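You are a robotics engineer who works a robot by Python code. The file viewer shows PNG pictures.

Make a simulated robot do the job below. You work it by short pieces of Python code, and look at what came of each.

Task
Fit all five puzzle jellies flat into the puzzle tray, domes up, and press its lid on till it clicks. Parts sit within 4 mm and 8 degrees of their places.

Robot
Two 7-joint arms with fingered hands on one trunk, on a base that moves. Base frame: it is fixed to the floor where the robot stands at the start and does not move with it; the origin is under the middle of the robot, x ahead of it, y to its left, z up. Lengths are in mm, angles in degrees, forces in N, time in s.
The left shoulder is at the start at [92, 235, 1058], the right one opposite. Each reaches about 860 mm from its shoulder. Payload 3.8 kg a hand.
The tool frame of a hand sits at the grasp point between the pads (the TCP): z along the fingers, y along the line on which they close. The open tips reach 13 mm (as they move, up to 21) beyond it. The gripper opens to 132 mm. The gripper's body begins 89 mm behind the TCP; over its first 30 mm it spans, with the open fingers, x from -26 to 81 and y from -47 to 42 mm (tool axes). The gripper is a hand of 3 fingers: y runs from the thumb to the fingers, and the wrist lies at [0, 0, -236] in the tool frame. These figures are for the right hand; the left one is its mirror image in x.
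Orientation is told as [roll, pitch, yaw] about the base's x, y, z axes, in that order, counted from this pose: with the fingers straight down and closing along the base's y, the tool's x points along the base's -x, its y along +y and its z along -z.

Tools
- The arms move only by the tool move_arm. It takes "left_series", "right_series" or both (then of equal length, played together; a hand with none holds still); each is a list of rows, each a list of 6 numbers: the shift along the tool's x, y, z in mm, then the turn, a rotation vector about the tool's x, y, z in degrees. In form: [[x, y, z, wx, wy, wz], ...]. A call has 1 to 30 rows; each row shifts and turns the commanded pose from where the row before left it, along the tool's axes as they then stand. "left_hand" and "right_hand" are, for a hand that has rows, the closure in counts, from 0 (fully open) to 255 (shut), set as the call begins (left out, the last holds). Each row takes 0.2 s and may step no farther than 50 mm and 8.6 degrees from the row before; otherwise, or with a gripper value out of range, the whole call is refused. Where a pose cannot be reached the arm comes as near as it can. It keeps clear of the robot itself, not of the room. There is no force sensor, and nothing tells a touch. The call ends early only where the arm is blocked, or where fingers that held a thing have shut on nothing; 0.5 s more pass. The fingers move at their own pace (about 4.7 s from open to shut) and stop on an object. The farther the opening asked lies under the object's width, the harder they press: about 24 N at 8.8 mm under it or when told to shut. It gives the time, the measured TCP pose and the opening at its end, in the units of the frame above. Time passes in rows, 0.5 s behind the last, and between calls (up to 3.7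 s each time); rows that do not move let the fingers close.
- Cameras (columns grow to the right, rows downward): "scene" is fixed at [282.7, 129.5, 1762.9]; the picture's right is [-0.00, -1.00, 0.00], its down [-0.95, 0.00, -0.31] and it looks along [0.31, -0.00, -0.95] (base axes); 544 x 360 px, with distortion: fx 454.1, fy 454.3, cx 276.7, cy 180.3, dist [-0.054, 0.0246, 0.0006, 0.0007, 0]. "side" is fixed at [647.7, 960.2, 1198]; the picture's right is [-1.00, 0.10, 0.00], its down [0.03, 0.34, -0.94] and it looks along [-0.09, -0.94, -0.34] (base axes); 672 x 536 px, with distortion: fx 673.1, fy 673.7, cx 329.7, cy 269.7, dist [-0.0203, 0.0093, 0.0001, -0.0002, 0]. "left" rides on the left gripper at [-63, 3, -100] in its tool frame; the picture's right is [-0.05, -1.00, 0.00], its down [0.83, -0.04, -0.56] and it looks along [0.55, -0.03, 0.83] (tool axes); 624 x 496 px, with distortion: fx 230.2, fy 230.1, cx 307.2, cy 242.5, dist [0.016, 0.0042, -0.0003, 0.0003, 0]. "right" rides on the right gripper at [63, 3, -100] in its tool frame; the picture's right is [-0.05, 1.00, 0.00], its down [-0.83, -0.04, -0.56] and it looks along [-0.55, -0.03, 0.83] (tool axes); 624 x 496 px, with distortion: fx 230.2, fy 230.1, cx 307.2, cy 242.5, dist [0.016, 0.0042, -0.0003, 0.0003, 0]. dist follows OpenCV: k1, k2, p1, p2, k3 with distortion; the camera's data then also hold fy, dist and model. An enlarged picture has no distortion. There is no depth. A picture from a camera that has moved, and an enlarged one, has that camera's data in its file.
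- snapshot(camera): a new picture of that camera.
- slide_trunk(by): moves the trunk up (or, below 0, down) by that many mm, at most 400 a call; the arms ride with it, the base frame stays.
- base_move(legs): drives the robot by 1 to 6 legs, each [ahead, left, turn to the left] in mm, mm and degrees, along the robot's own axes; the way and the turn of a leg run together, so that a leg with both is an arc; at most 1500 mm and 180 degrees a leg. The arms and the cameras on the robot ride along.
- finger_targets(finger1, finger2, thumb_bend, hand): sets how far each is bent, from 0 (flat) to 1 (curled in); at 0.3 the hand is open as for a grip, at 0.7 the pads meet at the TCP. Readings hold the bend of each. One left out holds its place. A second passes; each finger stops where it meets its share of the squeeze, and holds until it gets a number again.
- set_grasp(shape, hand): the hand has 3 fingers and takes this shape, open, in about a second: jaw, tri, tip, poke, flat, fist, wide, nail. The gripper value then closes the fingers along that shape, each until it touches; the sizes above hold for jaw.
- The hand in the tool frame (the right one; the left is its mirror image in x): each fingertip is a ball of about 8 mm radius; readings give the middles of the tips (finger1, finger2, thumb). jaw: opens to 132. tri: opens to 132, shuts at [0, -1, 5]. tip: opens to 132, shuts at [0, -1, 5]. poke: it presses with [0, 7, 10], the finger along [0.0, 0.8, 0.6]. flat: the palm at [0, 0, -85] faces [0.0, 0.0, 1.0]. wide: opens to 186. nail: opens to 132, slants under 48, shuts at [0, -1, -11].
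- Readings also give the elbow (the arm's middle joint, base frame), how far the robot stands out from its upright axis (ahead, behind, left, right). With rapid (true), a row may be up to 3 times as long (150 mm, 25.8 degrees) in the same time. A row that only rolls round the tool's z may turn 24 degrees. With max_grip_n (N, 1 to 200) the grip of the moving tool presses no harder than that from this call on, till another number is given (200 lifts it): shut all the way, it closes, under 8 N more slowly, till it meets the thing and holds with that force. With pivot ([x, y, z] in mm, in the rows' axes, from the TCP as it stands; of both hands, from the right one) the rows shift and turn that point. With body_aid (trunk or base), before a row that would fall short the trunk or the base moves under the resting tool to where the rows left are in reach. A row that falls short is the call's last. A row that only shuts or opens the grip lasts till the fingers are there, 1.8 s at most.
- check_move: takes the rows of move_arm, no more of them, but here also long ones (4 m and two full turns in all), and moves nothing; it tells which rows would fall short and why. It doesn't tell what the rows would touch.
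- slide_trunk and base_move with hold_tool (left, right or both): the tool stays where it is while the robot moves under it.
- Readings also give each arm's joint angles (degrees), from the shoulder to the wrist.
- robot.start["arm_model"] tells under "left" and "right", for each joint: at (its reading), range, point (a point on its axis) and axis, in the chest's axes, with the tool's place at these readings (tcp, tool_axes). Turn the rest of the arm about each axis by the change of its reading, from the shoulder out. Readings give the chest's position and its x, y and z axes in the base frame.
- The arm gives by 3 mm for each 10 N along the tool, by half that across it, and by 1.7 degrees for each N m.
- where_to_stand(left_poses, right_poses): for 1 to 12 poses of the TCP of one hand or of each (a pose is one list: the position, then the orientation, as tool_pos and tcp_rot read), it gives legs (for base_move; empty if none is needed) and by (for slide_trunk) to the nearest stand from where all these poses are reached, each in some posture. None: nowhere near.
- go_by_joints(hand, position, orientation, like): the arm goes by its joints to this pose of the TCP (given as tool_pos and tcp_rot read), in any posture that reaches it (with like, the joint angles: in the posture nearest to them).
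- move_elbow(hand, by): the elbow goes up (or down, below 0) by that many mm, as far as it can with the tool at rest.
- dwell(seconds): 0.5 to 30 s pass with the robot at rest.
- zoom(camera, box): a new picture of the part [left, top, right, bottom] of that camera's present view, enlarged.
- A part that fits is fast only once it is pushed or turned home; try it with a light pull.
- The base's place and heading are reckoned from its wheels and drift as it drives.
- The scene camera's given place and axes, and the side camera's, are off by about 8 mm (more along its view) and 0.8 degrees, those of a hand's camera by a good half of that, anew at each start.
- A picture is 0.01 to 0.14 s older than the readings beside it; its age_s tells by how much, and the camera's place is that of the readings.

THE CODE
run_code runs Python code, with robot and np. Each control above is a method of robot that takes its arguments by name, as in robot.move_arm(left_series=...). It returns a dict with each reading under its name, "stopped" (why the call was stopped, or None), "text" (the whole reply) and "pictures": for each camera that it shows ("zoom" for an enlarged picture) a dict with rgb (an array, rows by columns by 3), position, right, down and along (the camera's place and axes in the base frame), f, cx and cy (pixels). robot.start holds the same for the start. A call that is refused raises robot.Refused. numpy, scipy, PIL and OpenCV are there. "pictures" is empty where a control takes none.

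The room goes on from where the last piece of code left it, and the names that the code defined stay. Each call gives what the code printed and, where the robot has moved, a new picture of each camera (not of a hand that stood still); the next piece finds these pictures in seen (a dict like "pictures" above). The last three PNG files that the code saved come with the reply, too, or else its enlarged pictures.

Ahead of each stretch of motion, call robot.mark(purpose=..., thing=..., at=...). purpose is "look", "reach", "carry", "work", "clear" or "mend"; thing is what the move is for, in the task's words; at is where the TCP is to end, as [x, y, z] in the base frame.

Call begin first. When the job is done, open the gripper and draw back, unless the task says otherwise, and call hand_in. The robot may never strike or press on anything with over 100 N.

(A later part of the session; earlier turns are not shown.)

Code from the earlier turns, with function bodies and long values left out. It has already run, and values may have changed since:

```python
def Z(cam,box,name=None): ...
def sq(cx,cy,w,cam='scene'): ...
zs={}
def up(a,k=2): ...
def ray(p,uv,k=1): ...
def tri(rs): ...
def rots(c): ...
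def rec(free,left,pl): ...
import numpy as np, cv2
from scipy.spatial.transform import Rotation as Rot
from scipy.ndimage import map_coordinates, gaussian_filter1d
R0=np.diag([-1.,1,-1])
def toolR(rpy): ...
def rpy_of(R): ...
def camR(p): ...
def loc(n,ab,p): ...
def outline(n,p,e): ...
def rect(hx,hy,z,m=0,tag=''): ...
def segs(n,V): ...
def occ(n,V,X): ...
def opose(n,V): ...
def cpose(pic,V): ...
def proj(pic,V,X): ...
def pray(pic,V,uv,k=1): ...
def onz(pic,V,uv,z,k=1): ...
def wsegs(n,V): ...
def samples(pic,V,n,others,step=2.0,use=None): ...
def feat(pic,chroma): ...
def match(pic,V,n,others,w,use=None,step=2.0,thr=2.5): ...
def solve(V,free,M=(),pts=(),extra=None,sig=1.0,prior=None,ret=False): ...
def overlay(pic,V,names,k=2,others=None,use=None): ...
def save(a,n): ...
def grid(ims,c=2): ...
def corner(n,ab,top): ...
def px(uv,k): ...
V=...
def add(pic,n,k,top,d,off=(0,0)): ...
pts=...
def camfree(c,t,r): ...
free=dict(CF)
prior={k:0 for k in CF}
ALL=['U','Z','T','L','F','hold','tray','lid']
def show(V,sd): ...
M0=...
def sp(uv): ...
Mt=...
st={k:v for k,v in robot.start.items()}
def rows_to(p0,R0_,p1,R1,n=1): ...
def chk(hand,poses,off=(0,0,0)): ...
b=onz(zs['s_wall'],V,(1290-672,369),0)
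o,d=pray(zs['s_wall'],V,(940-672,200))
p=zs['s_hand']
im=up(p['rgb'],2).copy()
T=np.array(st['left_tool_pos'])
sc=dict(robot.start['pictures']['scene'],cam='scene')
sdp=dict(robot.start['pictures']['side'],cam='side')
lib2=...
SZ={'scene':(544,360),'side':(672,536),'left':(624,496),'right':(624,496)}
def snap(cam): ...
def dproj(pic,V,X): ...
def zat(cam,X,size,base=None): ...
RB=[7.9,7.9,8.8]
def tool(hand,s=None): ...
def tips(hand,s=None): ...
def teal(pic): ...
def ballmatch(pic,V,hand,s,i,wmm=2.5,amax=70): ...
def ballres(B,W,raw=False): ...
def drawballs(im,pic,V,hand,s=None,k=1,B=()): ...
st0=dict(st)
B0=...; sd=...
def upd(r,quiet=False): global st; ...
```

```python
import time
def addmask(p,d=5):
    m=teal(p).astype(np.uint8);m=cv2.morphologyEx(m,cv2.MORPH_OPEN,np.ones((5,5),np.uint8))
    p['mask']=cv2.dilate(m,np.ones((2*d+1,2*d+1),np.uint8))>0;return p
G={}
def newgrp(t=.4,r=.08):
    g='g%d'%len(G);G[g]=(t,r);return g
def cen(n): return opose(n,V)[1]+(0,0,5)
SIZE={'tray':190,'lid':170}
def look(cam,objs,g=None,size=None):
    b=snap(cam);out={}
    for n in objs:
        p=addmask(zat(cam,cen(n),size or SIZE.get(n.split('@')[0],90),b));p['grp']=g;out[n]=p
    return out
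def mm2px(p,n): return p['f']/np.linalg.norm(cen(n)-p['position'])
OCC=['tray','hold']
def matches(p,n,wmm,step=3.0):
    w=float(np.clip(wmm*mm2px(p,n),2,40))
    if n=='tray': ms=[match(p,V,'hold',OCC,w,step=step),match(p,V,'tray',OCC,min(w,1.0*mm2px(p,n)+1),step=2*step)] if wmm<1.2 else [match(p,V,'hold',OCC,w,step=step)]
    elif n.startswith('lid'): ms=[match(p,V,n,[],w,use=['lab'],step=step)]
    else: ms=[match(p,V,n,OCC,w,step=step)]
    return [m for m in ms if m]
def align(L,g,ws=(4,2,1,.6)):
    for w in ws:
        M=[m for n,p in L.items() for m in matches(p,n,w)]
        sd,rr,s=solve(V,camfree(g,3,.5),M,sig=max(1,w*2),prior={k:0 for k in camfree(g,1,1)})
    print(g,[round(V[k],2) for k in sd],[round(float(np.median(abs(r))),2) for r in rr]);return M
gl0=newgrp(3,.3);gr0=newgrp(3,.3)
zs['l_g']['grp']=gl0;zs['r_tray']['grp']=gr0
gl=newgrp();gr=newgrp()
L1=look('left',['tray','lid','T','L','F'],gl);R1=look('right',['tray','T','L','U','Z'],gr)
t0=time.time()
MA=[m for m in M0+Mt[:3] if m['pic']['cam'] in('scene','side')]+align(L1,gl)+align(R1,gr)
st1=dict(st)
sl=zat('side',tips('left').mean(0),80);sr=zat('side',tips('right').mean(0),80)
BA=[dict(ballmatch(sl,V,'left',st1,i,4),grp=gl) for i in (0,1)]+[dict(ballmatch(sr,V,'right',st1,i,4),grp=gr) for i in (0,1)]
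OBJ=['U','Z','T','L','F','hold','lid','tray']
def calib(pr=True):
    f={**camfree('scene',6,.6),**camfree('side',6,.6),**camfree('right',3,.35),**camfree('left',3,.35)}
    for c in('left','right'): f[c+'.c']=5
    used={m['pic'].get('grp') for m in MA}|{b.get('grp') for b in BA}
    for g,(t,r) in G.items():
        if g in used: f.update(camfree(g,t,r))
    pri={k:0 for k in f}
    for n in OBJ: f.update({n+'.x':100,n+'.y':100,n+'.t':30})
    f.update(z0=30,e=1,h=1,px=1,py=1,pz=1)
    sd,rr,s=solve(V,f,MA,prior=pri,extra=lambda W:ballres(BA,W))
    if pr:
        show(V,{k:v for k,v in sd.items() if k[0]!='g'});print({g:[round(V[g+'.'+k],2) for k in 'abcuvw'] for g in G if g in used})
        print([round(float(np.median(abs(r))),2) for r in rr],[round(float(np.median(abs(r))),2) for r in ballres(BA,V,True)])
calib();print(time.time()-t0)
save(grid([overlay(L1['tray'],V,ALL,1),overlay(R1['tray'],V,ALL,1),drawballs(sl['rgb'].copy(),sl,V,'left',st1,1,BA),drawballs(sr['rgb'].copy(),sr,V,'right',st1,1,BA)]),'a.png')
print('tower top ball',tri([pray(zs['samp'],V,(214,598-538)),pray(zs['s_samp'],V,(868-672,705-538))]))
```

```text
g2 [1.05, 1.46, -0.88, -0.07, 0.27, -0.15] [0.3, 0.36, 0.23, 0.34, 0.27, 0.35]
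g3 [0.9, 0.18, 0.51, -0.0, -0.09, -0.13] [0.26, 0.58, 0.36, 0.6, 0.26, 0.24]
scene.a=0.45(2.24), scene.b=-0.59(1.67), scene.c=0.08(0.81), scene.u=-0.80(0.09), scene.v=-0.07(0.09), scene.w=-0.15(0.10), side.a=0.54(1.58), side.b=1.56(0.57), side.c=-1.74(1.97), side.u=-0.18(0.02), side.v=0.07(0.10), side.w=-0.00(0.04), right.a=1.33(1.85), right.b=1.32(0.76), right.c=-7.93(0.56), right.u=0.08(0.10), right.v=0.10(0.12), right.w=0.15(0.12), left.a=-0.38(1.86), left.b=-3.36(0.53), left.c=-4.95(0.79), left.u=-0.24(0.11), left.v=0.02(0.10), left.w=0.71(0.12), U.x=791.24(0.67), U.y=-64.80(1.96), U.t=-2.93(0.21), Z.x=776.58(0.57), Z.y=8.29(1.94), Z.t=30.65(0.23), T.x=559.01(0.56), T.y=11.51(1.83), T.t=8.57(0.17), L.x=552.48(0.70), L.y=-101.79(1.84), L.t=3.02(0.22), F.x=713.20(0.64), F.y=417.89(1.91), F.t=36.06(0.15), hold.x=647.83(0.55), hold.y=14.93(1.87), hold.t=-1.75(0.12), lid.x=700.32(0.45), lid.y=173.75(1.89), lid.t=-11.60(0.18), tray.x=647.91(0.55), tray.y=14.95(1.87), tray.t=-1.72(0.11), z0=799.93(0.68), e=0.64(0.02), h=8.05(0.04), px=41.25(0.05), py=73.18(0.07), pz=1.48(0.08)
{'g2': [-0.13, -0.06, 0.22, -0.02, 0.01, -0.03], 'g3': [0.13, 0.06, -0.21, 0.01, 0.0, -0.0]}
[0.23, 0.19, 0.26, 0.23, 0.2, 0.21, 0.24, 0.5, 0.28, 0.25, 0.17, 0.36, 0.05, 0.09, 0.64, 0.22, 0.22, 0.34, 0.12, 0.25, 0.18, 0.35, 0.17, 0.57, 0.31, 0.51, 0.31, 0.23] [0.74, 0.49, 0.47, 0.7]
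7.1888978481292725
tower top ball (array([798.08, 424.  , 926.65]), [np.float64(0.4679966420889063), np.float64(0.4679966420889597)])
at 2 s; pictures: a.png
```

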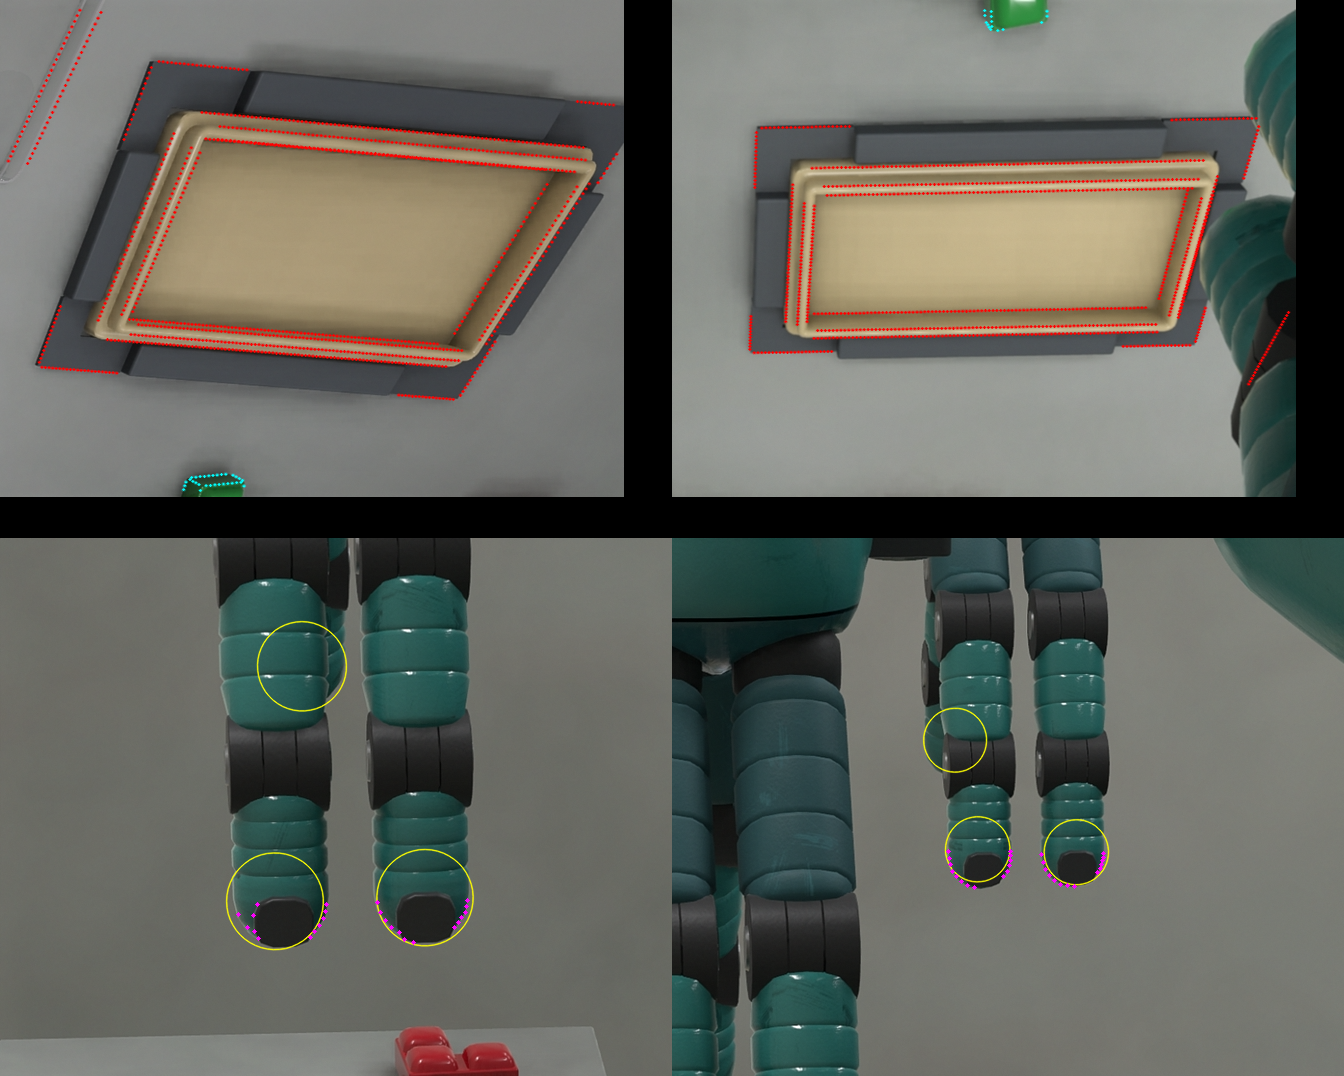

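```python
lib3=r'''
def cnt(op): return int(round(255*(1-op/132.2)))
def mkrows(hand,way,R1,n,ease=True,rspan=(0,1),corner=25):
    R,p=tool(hand);P=[p]+[np.array(w,float) for w in way];Q=[P[0]]
    for i in range(1,len(P)-1):
        a,b,c=P[i-1:i+2];la,lc=np.linalg.norm(a-b),np.linalg.norm(c-b)
        a=b+(a-b)*min(.5,corner/la);c=b+(c-b)*min(.5,corner/lc)
        Q+=[(1-t)**2*a+2*t*(1-t)*b+t*t*c for t in np.linspace(0,1,9)]
    Q=np.array(Q+[P[-1]]);s=np.r_[0,np.cumsum(np.linalg.norm(np.diff(Q,axis=0),axis=1)+1e-9)];s/=s[-1]
    v=np.ones(n)
    if ease and n>2:
        k=(np.arange(n)+.5)/n;v=np.clip(np.minimum(k,1-k)/.25,0,1)
    u=np.cumsum(v)/v.sum();X=np.stack([np.interp(u,s,Q[:,j]) for j in range(3)],1)
    if R1 is None: R1=R
    rv=Rot.from_matrix(R.T@R1).as_rotvec();rows=[];Rc,pc=R,p
    for x,t in zip(X,u):
        t=np.clip((t-rspan[0])/(rspan[1]-rspan[0]),0,1);Rn=R@Rot.from_rotvec(rv*t).as_matrix()
        rows.append([float(a) for a in (*(Rc.T@(x-pc)),*Rot.from_matrix(Rc.T@Rn).as_rotvec(degrees=True))]);Rc,pc=Rn,x
    return rows
def brief(h):
    print('t',st['t'],'stopped',st['stopped'],h,*[st[h+k] for k in('_tool_pos','_tcp_rot','_opening','_bend','_fingertips','_joint angles','_elbow')],st['chest position'])
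def go(hand,way,R1,n,op=None,force=None,**kw):
    if R1 is not None and np.ndim(R1)==0: R1=toolR([0,0,R1])
    a={hand+'_series':mkrows(hand,way,R1,n,**kw)}
    if op is not None: a[hand+'_hand']=cnt(op)
    if force is not None: a['max_grip_n']=force
    r=upd(robot.move_arm(**a),True);brief(hand)
    if r['stopped']: print(r['text'])
    return r
def rel(hand,d,n=1,dR=None,**kw):
    R,p=tool(hand);return go(hand,[p+np.array(d,float)],None if dR is None else Rot.from_rotvec(dR,degrees=True).as_matrix()@R,n,**kw)
GRIP={'F':((12.06,4.6),-136.2),'Z':((-4.06,4.6-1.2),43.8),'L':((-4.0,-4.0),-45),'T':((0,0),90),'U':((0,0),90)}
def grip(n):
    (a,b),ps=GRIP[n];R,t=opose(n,V);return (R@np.array([-b,-a,0])+t)[:2],V[n+'.t']+ps
'''
open('lib3.py','w').write(lib3);exec(lib3)
xy,ps=grip('F');print(xy,ps)
way=[(*xy,925),(*xy,862)]
rows=mkrows('left',way,toolR([0,0,ps]),19,corner=60,rspan=(0,.9));print(np.abs(rows).max(0))
c=robot.check_move(left_series=rows)['text'];print(c)
if c.startswith('every row'):
    robot.mark(purpose='reach',thing='purple puzzle jelly',at=[float(xy[0]),float(xy[1]),818])
    go('left',way,ps,19,op=25,corner=60,rspan=(0,.9))
```

```text
[716.58 405.43] -100.14362327255299
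[ 8.53 16.22 16.18  0.01  0.01  7.82]
every row is in reach
left fingertips at the last pose, as now bent (base frame): [[787.0, 381.0, 858.0], [792.0, 405.0, 858.0], [643.0, 419.0, 859.0]]
t 6.0 stopped None left [715.7, 406.5, 862.9] [0.1, 0.1, -100.3] 26.3 [0.62, 0.62, 0.62] [[-12.0, 20.9, 5.4], [12.5, 21.0, 6.2], [-0.1, -21.0, 3.8]] [93.4, 82.4, -56.3, 83.5, -87.4, 94.2, -166.3] [431.1, 497.2, 1075.1] [199.7, 0.4, 1055.5]
at 6 s; pictures: scene, left, side
```

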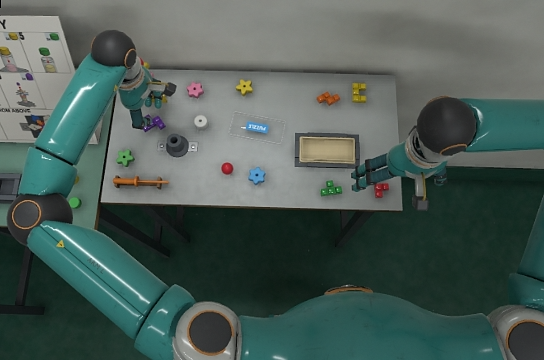

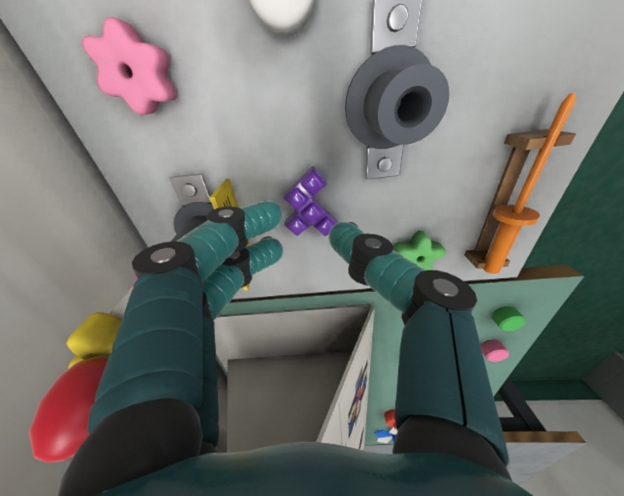

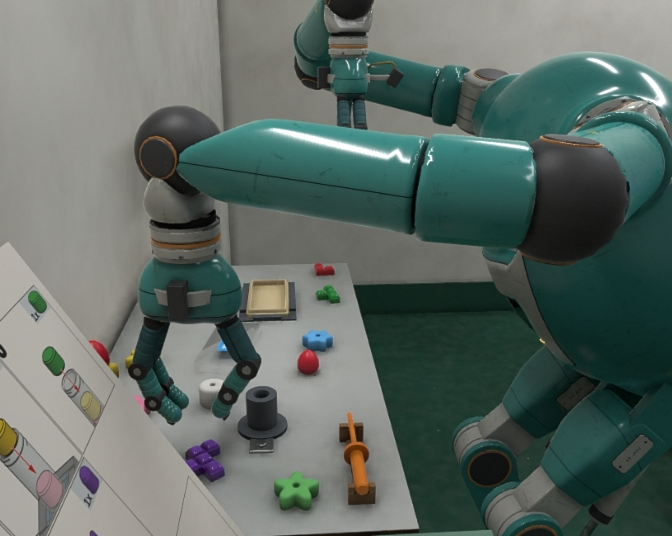

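```python
st2=dict(st);g=newgrp()
L2=look('left',['F'],g,110);MA+=align(L2,g)
s2=zat('side',tips('left').mean(0)+(0,0,10),150)
s2b=zat('side',tips('left').mean(0),60)
sc2=zat('scene',tips('left').mean(0),160)
BA+=[dict(ballmatch(s2b,V,'left',st2,i,2),grp=g) for i in (1,2)]+[dict(ballmatch(L2['F'],V,'left',st2,i,2.5),grp=g) for i in (0,1,2)]
calib()
im=drawballs(up(s2['rgb'],2),s2,V,'left',st2,2)
R,p=tool('left')
for dz in range(-70,11,10):
    for dy in range(-70,71,10):
        u=proj(s2,V,p+R@(12*(dy>0),dy,dz));cv2.circle(im,(int(u[0]*2),int(u[1]*2)),3 if dy%50==0 else 2,(255,0,0) if dz else (0,0,255),-1)
save(im,'a.png');save(grid([drawballs(overlay(L2['F'],V,['F'],1),L2['F'],V,'left',st2,1,BA),drawballs(overlay(sc2,V,['F'],1),sc2,V,'left',st2,1)]),'b.png')
print('sign',onz(zs['p'],V,(315,114),V['z0'],2),onz(zs['p'],V,(718,123),V['z0'],2),onz(zs['p'],V,(262,30),V['z0']+34,2),onz(zs['p'],V,(682,42),V['z0']+34,2))
print(grip('F'))
```

```text
g4 [0.47, 1.07, 0.78, 0.06, 0.01, -0.14] [0.18]
scene.a=0.71(1.60), scene.b=-0.55(1.65), scene.c=-0.52(0.64), scene.u=-0.82(0.09), scene.v=-0.07(0.08), scene.w=-0.16(0.08), side.a=1.04(1.11), side.b=1.29(0.49), side.c=-1.62(0.58), side.u=-0.17(0.02), side.v=0.06(0.08), side.w=-0.01(0.03), right.a=1.16(0.78), right.b=1.29(0.65), right.c=-8.25(0.47), right.u=0.09(0.10), right.v=0.11(0.12), right.w=0.15(0.11), left.a=-0.52(0.34), left.b=-2.05(0.38), left.c=-4.96(0.42), left.u=-0.23(0.10), left.v=0.04(0.10), left.w=0.73(0.10), U.x=790.83(0.57), U.y=-64.89(0.44), U.t=-2.92(0.20), Z.x=776.16(0.48), Z.y=8.20(0.42), Z.t=30.66(0.22), T.x=558.60(0.47), T.y=11.38(0.42), T.t=8.57(0.16), L.x=552.09(0.60), L.y=-101.93(0.44), L.t=3.01(0.20), F.x=712.71(0.39), F.y=417.83(0.36), F.t=36.09(0.12), hold.x=647.42(0.46), hold.y=14.81(0.39), hold.t=-1.74(0.09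), lid.x=699.87(0.32), lid.y=173.65(0.37), lid.t=-11.58(0.16), tray.x=647.49(0.46), tray.y=14.83(0.38), tray.t=-1.71(0.09), z0=800.31(0.37), e=0.64(0.02), h=8.05(0.04), px=41.25(0.05), py=73.19(0.07), pz=1.49(0.08)
{'g2': [0.14, -0.14, -0.08, -0.02, -0.04, -0.01], 'g3': [-0.04, 0.04, -0.05, 0.01, 0.0, -0.0], 'g4': [-0.1, 0.1, 0.13, 0.05, -0.01, -0.02]}
[0.24, 0.19, 0.26, 0.23, 0.2, 0.21, 0.24, 0.49, 0.23, 0.25, 0.16, 0.29, 0.05, 0.09, 0.64, 0.22, 0.22, 0.31, 0.11, 0.23, 0.19, 0.39, 0.19, 0.57, 0.3, 0.52, 0.31, 0.22, 0.18] [1.49, 0.82, 0.22, 0.75, 0.43, 0.15, 0.25, 0.61, 0.38]
sign [770.54 465.9  800.31] [768.49 386.32 800.31] [771.07 465.75 834.31] [768.43 385.3  834.31]
(array([716.1 , 405.37]), -100.10544083402375)
at 6 s; pictures: a.png, b.png
```

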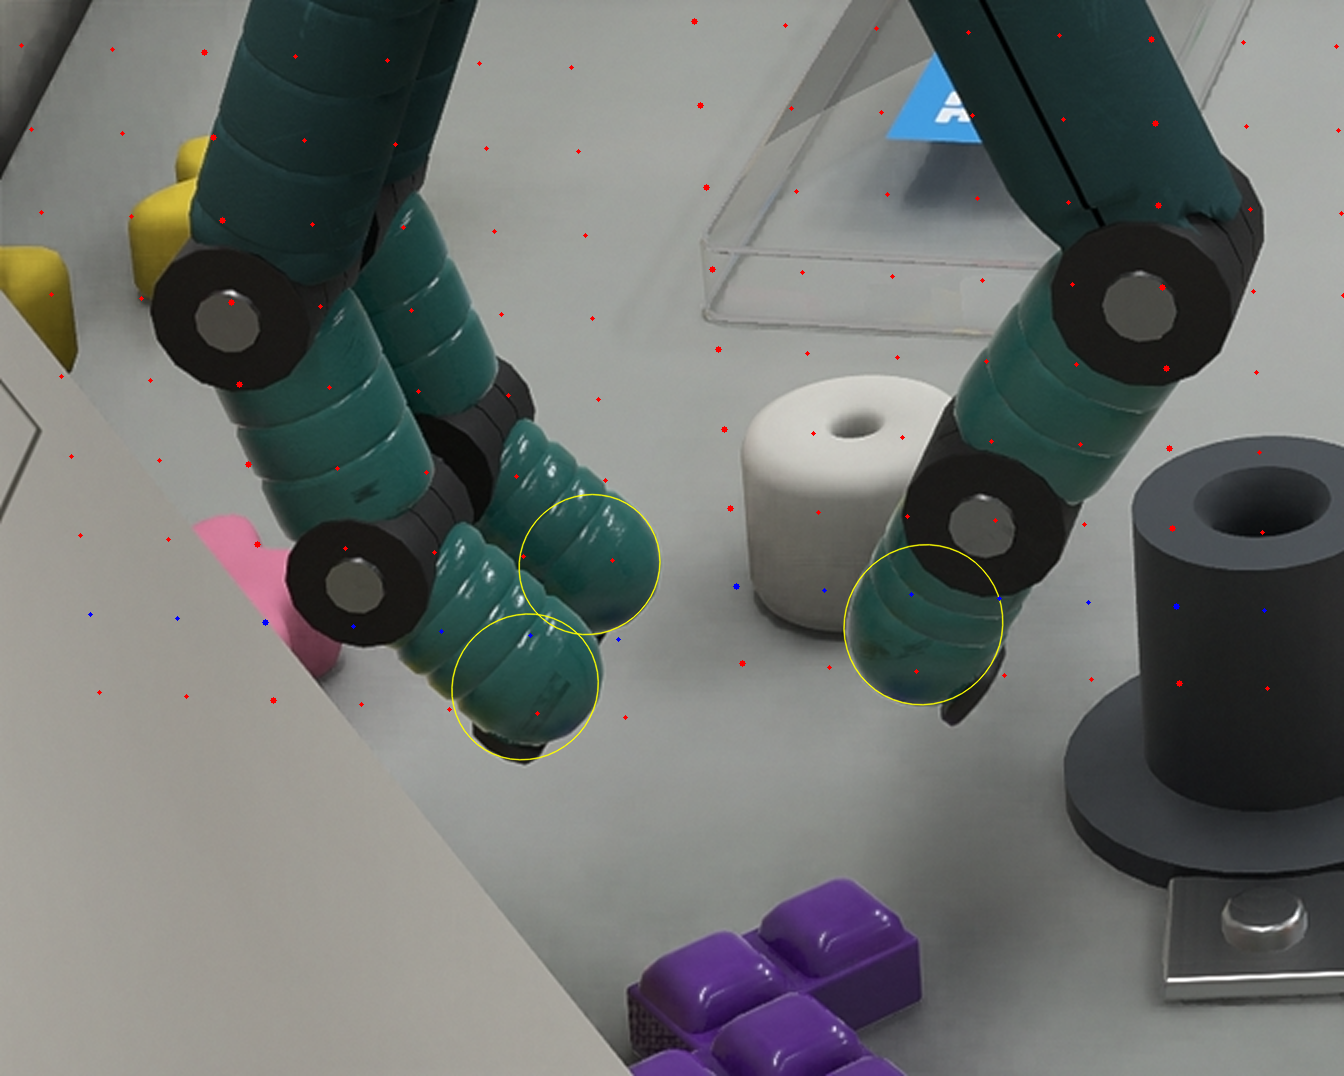

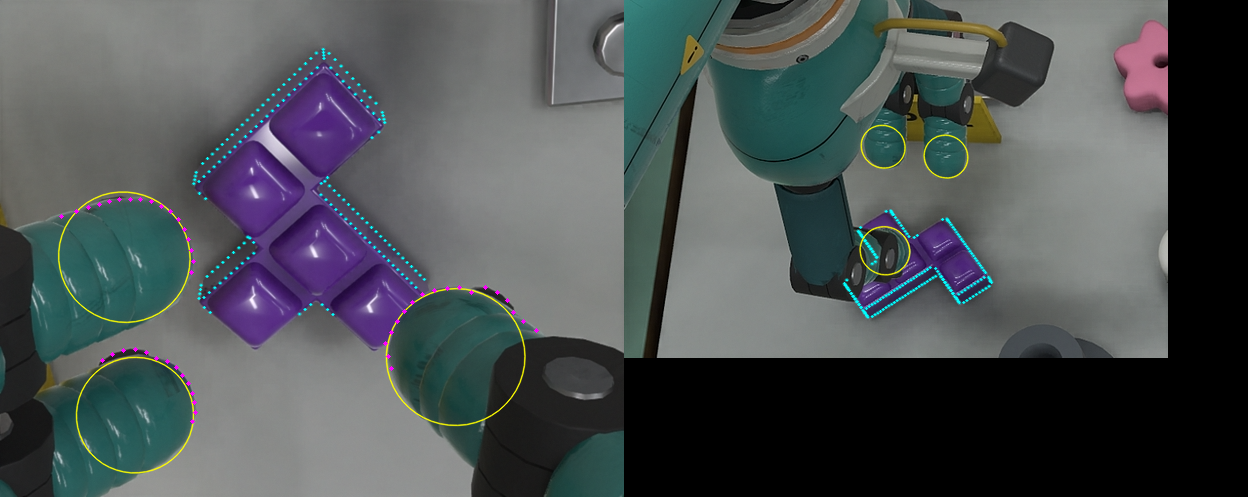

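```python
xy,ps=grip('F')
go('left',[(xy[0]-.8,xy[1],850),(xy[0]-.6,xy[1],816.6)],ps,7,op=21.5)
def views3(hand,names,size=70,X=None,fn='a.png',k=1):
    X=tips(hand).mean(0) if X is None else X
    ps_=[addmask(zat(c,X,size)) for c in (hand,'side','scene')]
    save(grid([drawballs(overlay(p,V,names,k),p,V,hand,None,k) for p in ps_]),fn);return ps_
vv=views3('left',['F'],80)
```

```text
t 7.7 stopped None left [717.7, 405.1, 816.3] [-0.3, 0.2, -99.8] 21.0 [0.64, 0.64, 0.64] [[-12.2, 19.1, 4.3], [11.3, 19.2, 5.1], [-0.7, -19.8, 4.0]] [90.7, 81.1, -59.9, 83.2, -88.2, 88.3, -165.8] [437.4, 499.2, 1060.6] [199.8, 0.4, 1055.2]
at 8 s; pictures: scene, left, side, a.png
```

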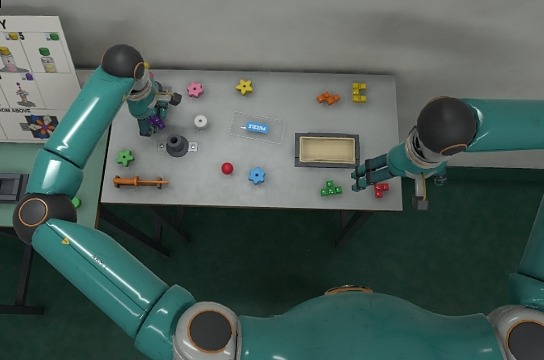

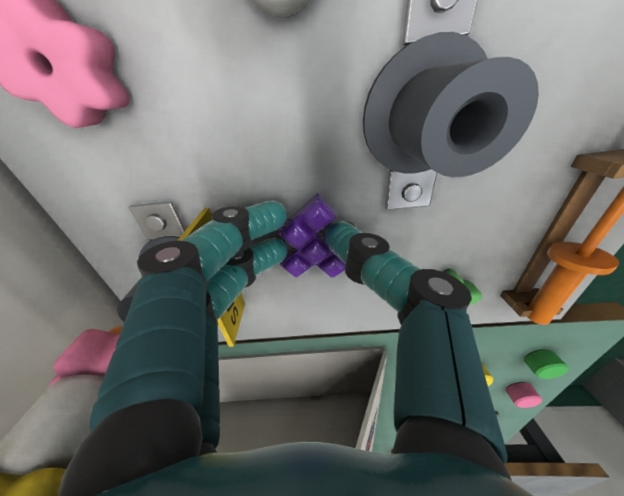

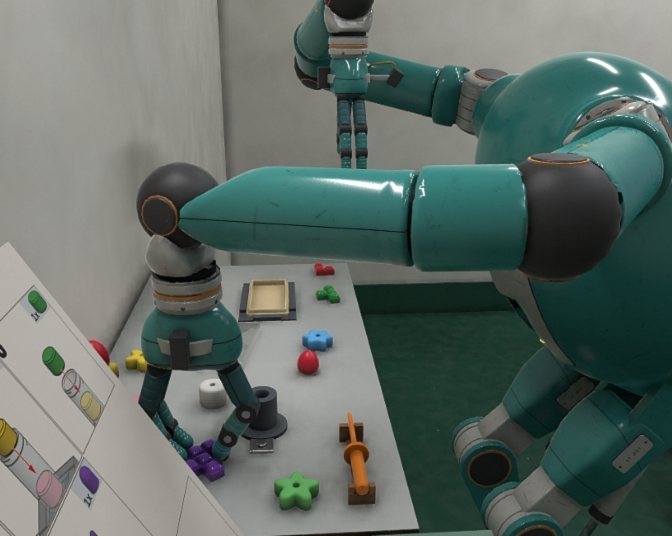

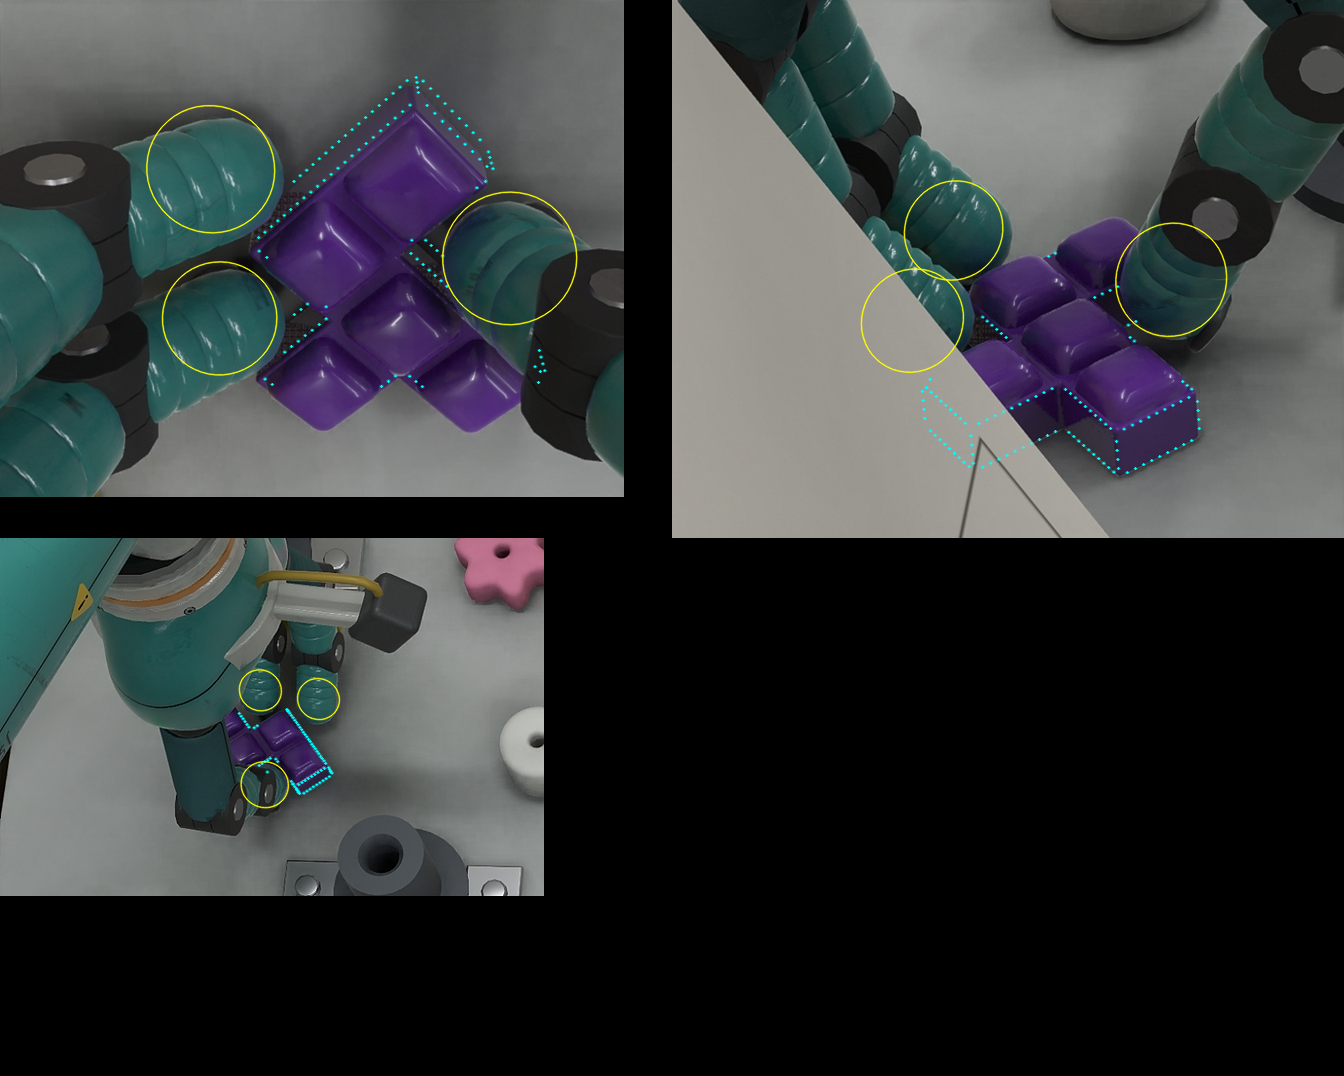

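```python
st3=dict(st)
for h,s_,p in[('left',st0,zs['l_g']),('left',st1,L1['F']),('left',st2,L2['F']),('left',st3,vv[0]),('right',st0,zs['r_tray']),('right',st1,R1['T'])]:
    R,t=tool(h,s_);print(h,R.T@(p['position']-t),(R.T@camR(p)).round(4).tolist())
AM=robot.start['arm_model']
def fk(h,s=None,q=None):
    s=s or st;m=AM[h];q=np.array(s[h+'_joint angles'] if q is None else q);p=np.array(m['tcp']);R=np.array(m['tool_axes']).T
    for i in range(6,-1,-1):
        a=np.array(m['axis'][i]);Q=Rot.from_rotvec(a/np.linalg.norm(a)*(q[i]-m['at'][i]),degrees=True).as_matrix();p=Q@(p-m['point'][i])+m['point'][i];R=Q@R
    C=np.array(s['chest axes']).T;return C@R,C@p+s['chest position']
for s_ in(st0,st1,st2,st3): print(fk('left',s_)[1],rpy_of(fk('left',s_)[0]),s_['left_tool_pos'],s_['left_tcp_rot'],s_['robot x, y, heading'],s_['chest position'],s_['chest axes'][0],s_['right_tool_pos'])
print(snap('right')['position'],R1['T']['position'])
g=newgrp();vv[0]['grp']=g;M3=align({'F':vv[0]},g,(1.5,.6))
p=zat('side',tips('left')[2]+(8,0,-5),40);save(up(p['rgb'][100:440,120:550],3),'a.png')
```

```text
left [-60.3   4.4 -99.2] [[-0.0526, 0.8303, 0.5549], [-0.9986, -0.0433, -0.0297], [-0.0006, -0.5557, 0.8314]]
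left [ -61.51    2.01 -101.1 ] [[-0.0517, 0.8314, 0.5532], [-0.9987, -0.0438, -0.0274], [0.0014, -0.5539, 0.8326]]
left [-63.63   2.01 -98.81] [[-0.0519, 0.8295, 0.5561], [-0.9987, -0.0441, -0.0274], [0.0018, -0.5568, 0.8306]]
left [-61.8    1.59 -99.13] [[-0.0512, 0.8314, 0.5533], [-0.9987, -0.0434, -0.0273], [0.0013, -0.554, 0.8325]]
right [ 62.9   4.5 -99.8] [[-0.0534, -0.8303, -0.5548], [0.9986, -0.0441, -0.0301], [0.0006, -0.5556, 0.8315]]
right [ 63.09   4.29 -99.79] [[-0.0534, -0.8309, -0.5539], [0.9986, -0.0429, -0.0319], [0.0027, -0.5548, 0.832]]
[ 454.69  258.83 1000.72] [0.03 0.07 0.05] [455.2, 257.3, 1000.5] [0.0, 0.0, 0.0] [2.5, -3.2, -0.3] [45.0, 1.0, 1056.0] [0.8789, 0.0, -0.477] [361.5, -86.2, 1001.4]
[ 608.75  259.17 1001.01] [0.03 0.04 0.26] [608.7, 259.3, 999.9] [-0.1, 0.0, 0.2] [158.8, -2.4, 0.1] [200.0, -0.2, 1056.1] [0.8791, 0.0033, -0.4766] [515.8, -84.8, 1000.9]
[715.6  406.83 861.98] [   0.11    0.19 -100.32] [715.7, 406.5, 862.9] [0.1, 0.1, -100.3] [159.1, -2.4, 0.1] [199.7, 0.4, 1055.5] [0.879, 0.0033, -0.4769] [516.3, -85.0, 1000.1]
[717.32 405.67 815.56] [ -0.23   0.1  -99.78] [717.7, 405.1, 816.3] [-0.3, 0.2, -99.8] [159.1, -2.4, 0.1] [199.8, 0.4, 1055.2] [0.8788, 0.0032, -0.4772] [516.3, -85.0, 1000.1]
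[ 453.2  -81.3 1100.5] [ 452.7  -80.9 1100.7]
g5 [-0.57, -1.13, 0.16, -0.07, 0.07, 0.04] [0.26]
at 8 s; pictures: a.png
```

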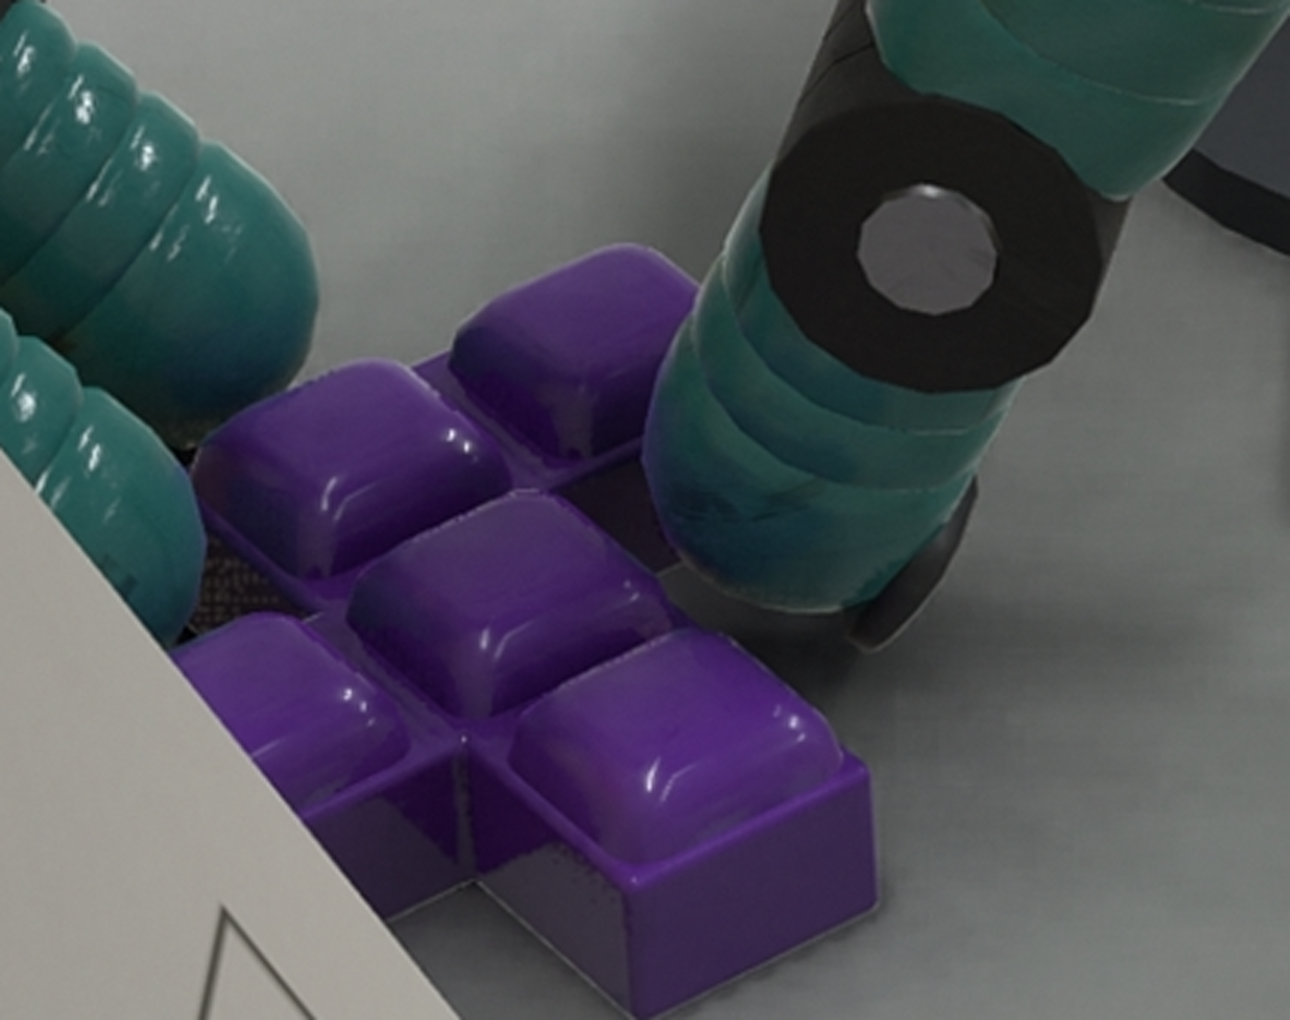

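```python
def grab(hand,force,c=255,n=1):
    r=upd(robot.move_arm(**{hand+'_series':[[0,0,0,0,0,0]]*n,hand+'_hand':c,'max_grip_n':force}),True);brief(hand);return r
r=grab('left',8)
vv=views3('left',['F'],80)
```

```text
t 9.0 stopped None left [717.5, 405.0, 816.6] [-0.3, 0.2, -99.8] 12.3 [0.67, 0.66, 0.67] [[-11.9, 12.7, 5.3], [12.3, 14.8, 5.4], [-0.5, -13.7, 4.1]] [90.7, 81.1, -59.9, 83.3, -88.2, 88.4, -165.8] [433.8, 498.3, 1061.0] [199.7, 0.4, 1055.2]
at 9 s; pictures: scene, left, side, a.png
```

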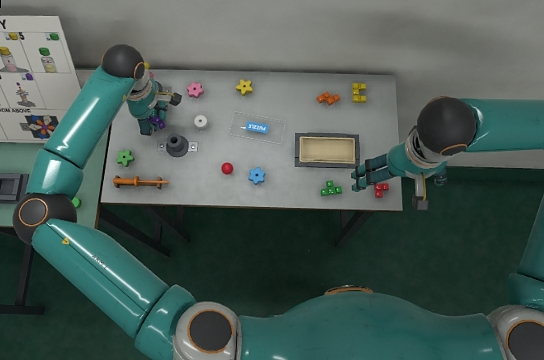

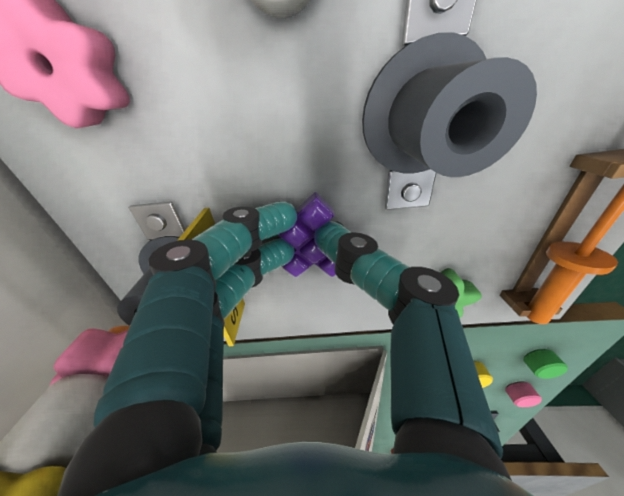

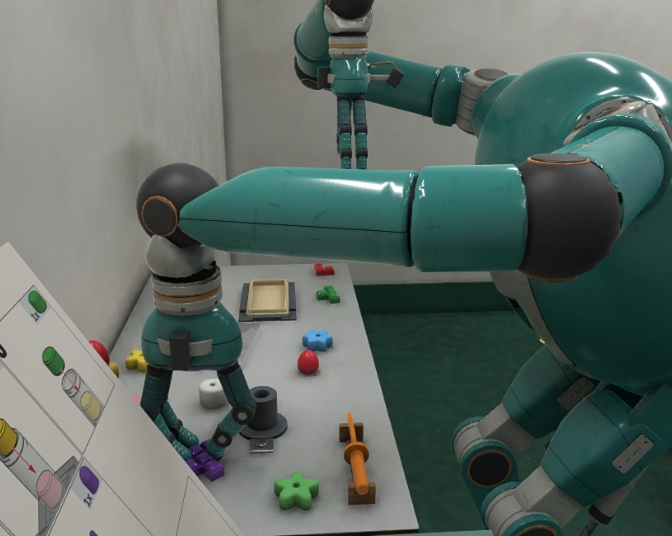

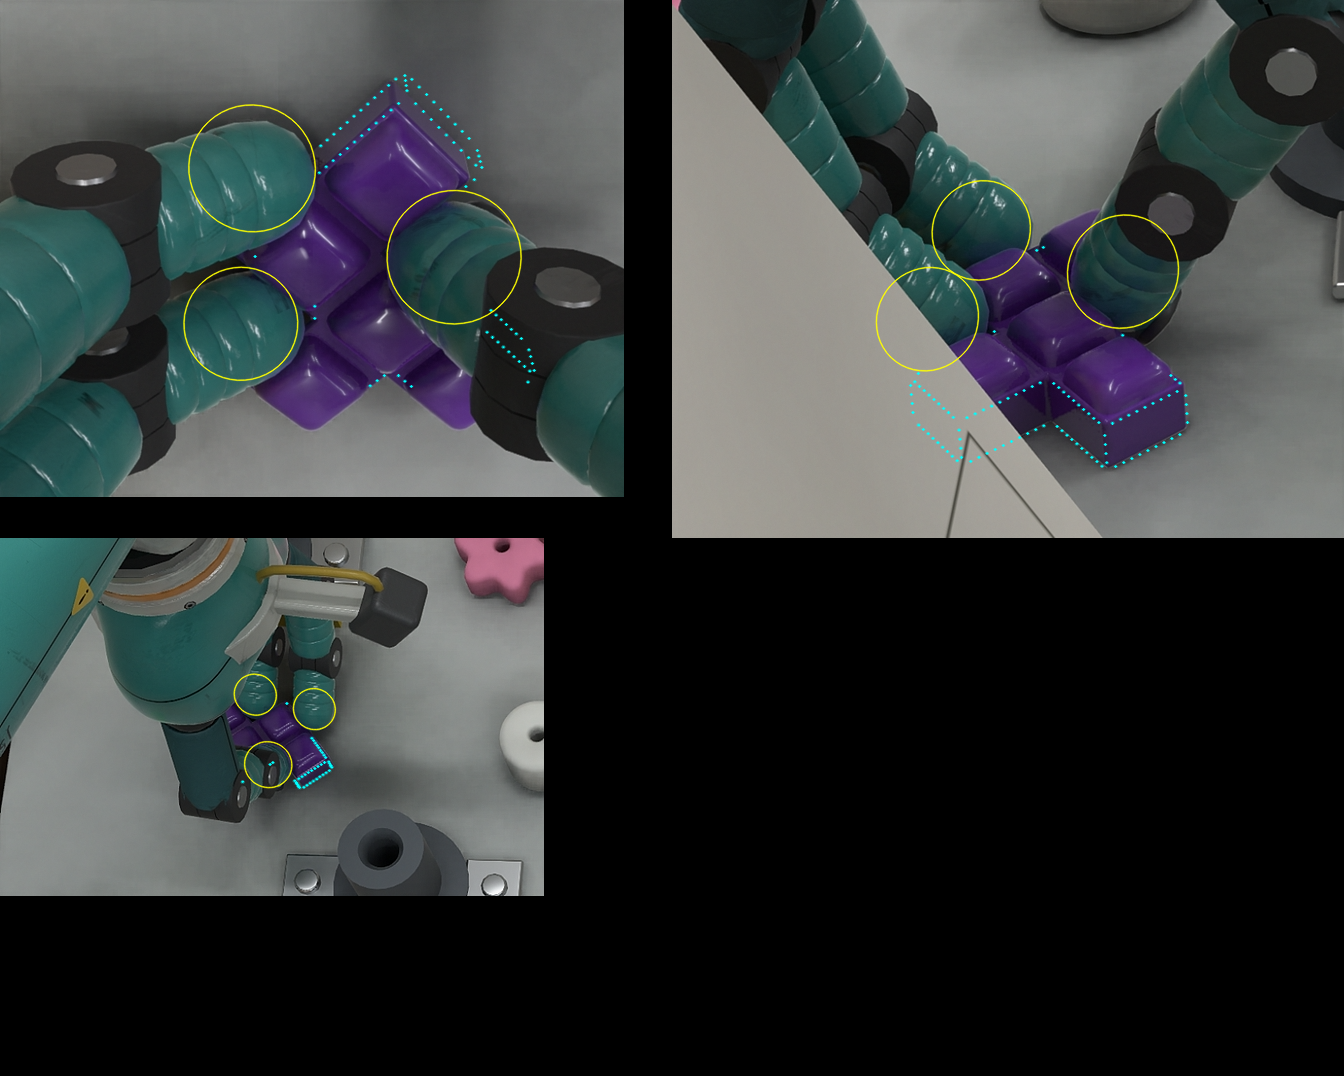

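```python
PLACE={'U':((1,1.5),0),'F':((2.5,1.5),90),'Z':((4,1.5),90),'T':((5.5,2),0),'L':((6,1),-90)}
def target(n,off=(0,0)):
    (c,r),t=PLACE[n];R,p=opose('tray',V)
    return p+R@np.array([-(r-1.5)*16+off[0],-(c-3.5)*16+off[1],V['fz']]),V['tray.t']+t
HELD={}
def bind(n,hand):
    R,p=tool(hand);Ro,t=opose(n,V);HELD[n]=(hand,R.T@Ro,R.T@(t-p))
def setpose(n,R,t):
    a=Rot.from_matrix(R).as_euler('zyx',degrees=True)
    V.update({n+'.x':t[0],n+'.y':t[1],n+'.z':t[2]-V['z0'],n+'.t':a[0],n+'.ry':a[1],n+'.rx':a[2]})
def follow(n):
    h,Rr,tr=HELD[n];R,p=tool(h);setpose(n,R@Rr,R@tr+p)
def toolfor(n,t,th):
    h,Rr,tr=HELD[n];R=Rot.from_euler('z',th,degrees=True).as_matrix()@Rr.T;return R,np.array(t)-R@tr
def fit(n,pics,ws=(2,1,.5),dof='x y z t rx ry',others=(),ref=True,tilt=3):
    keys={n+'.'+k:(tilt if k in('rx','ry') else 5) for k in dof.split()};pri={k:V.get(k,0) for k in keys}
    for p in pics:
        if p['cam'] in('left','right'):
            if not p.get('grp'): p['grp']=newgrp(.7,.1)
            keys.update(camfree(p['grp'],.8,.12));pri.update({k:0 for k in camfree(p['grp'],1,1)})
    oc=OCC+list(others)+[n]
    for w in ws:
        M=[]
        for p in pics:
            wp=float(np.clip(w*mm2px(p,n),2,40))
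            M.append(match(p,V,n,oc,wp,step=1.5,use=['lab'] if n.startswith('lid') else None))
            if ref and p['cam'] in('left','right'):
                M.append(match(p,V,'hold',oc,wp,step=2))
                if w<=1: M.append(match(p,V,'tray',oc,wp,step=4,use=['le','fl']))
                for o in others: M.append(match(p,V,o,oc,wp,step=3))
        M=[m for m in M if m]
        sd,rr,s=solve(V,keys,M,sig=max(1,w*2),prior=pri)
    show(V,sd);print([(m['pic']['cam'],m['n'],len(r),round(float(np.median(abs(r))),2)) for m,r in zip(M,rr)])
setpose('F@',*opose('F',V));bind('F@','left')
tF,thF=target('F');Rg,pg=toolfor('F@',tF,thF)
robot.mark(purpose='carry',thing='purple puzzle jelly',at=[float(x) for x in pg+(0,0,7)])
rel('left',(-1.5,0,18),3)
follow('F@');vv=views3('left',['F@'],80);fit('F@',[vv[0],vv[2]],ref=False)
def showv(vv,hand,names,k=1,fn='a.png',c=2): save(grid([drawballs(overlay(p,V,names,k),p,V,hand,None,k) if hand else overlay(p,V,names,k) for p in vv],c),fn)
showv(vv,'left',['F@'])
```

```text
t 10.2 stopped None left [714.8, 405.2, 834.4] [-0.3, 0.2, -99.8] 9.0 [0.69, 0.68, 0.68] [[-11.9, 11.0, 3.8], [11.6, 11.3, 5.0], [-0.2, -9.8, 3.7]] [92.1, 82.0, -59.1, 84.1, -87.4, 90.5, -165.4] [433.6, 501.4, 1068.7] [199.8, 0.4, 1055.2]
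F@.x=709.81(0.49), F@.y=416.57(0.31), F@.z=14.97(0.84), F@.t=36.86(0.30), F@.rx=-1.40(0.50), F@.ry=2.94(0.82), g6.a=0.62(0.47), g6.b=-0.38(0.35), g6.c=0.22(0.72), g6.u=-0.01(0.11), g6.v=-0.04(0.12), g6.w=-0.02(0.12)
[('left', 'F@', 41, 0.36), ('scene', 'F@', 29, 0.19)]
at 10 s; pictures: scene, left, side, a.png
```

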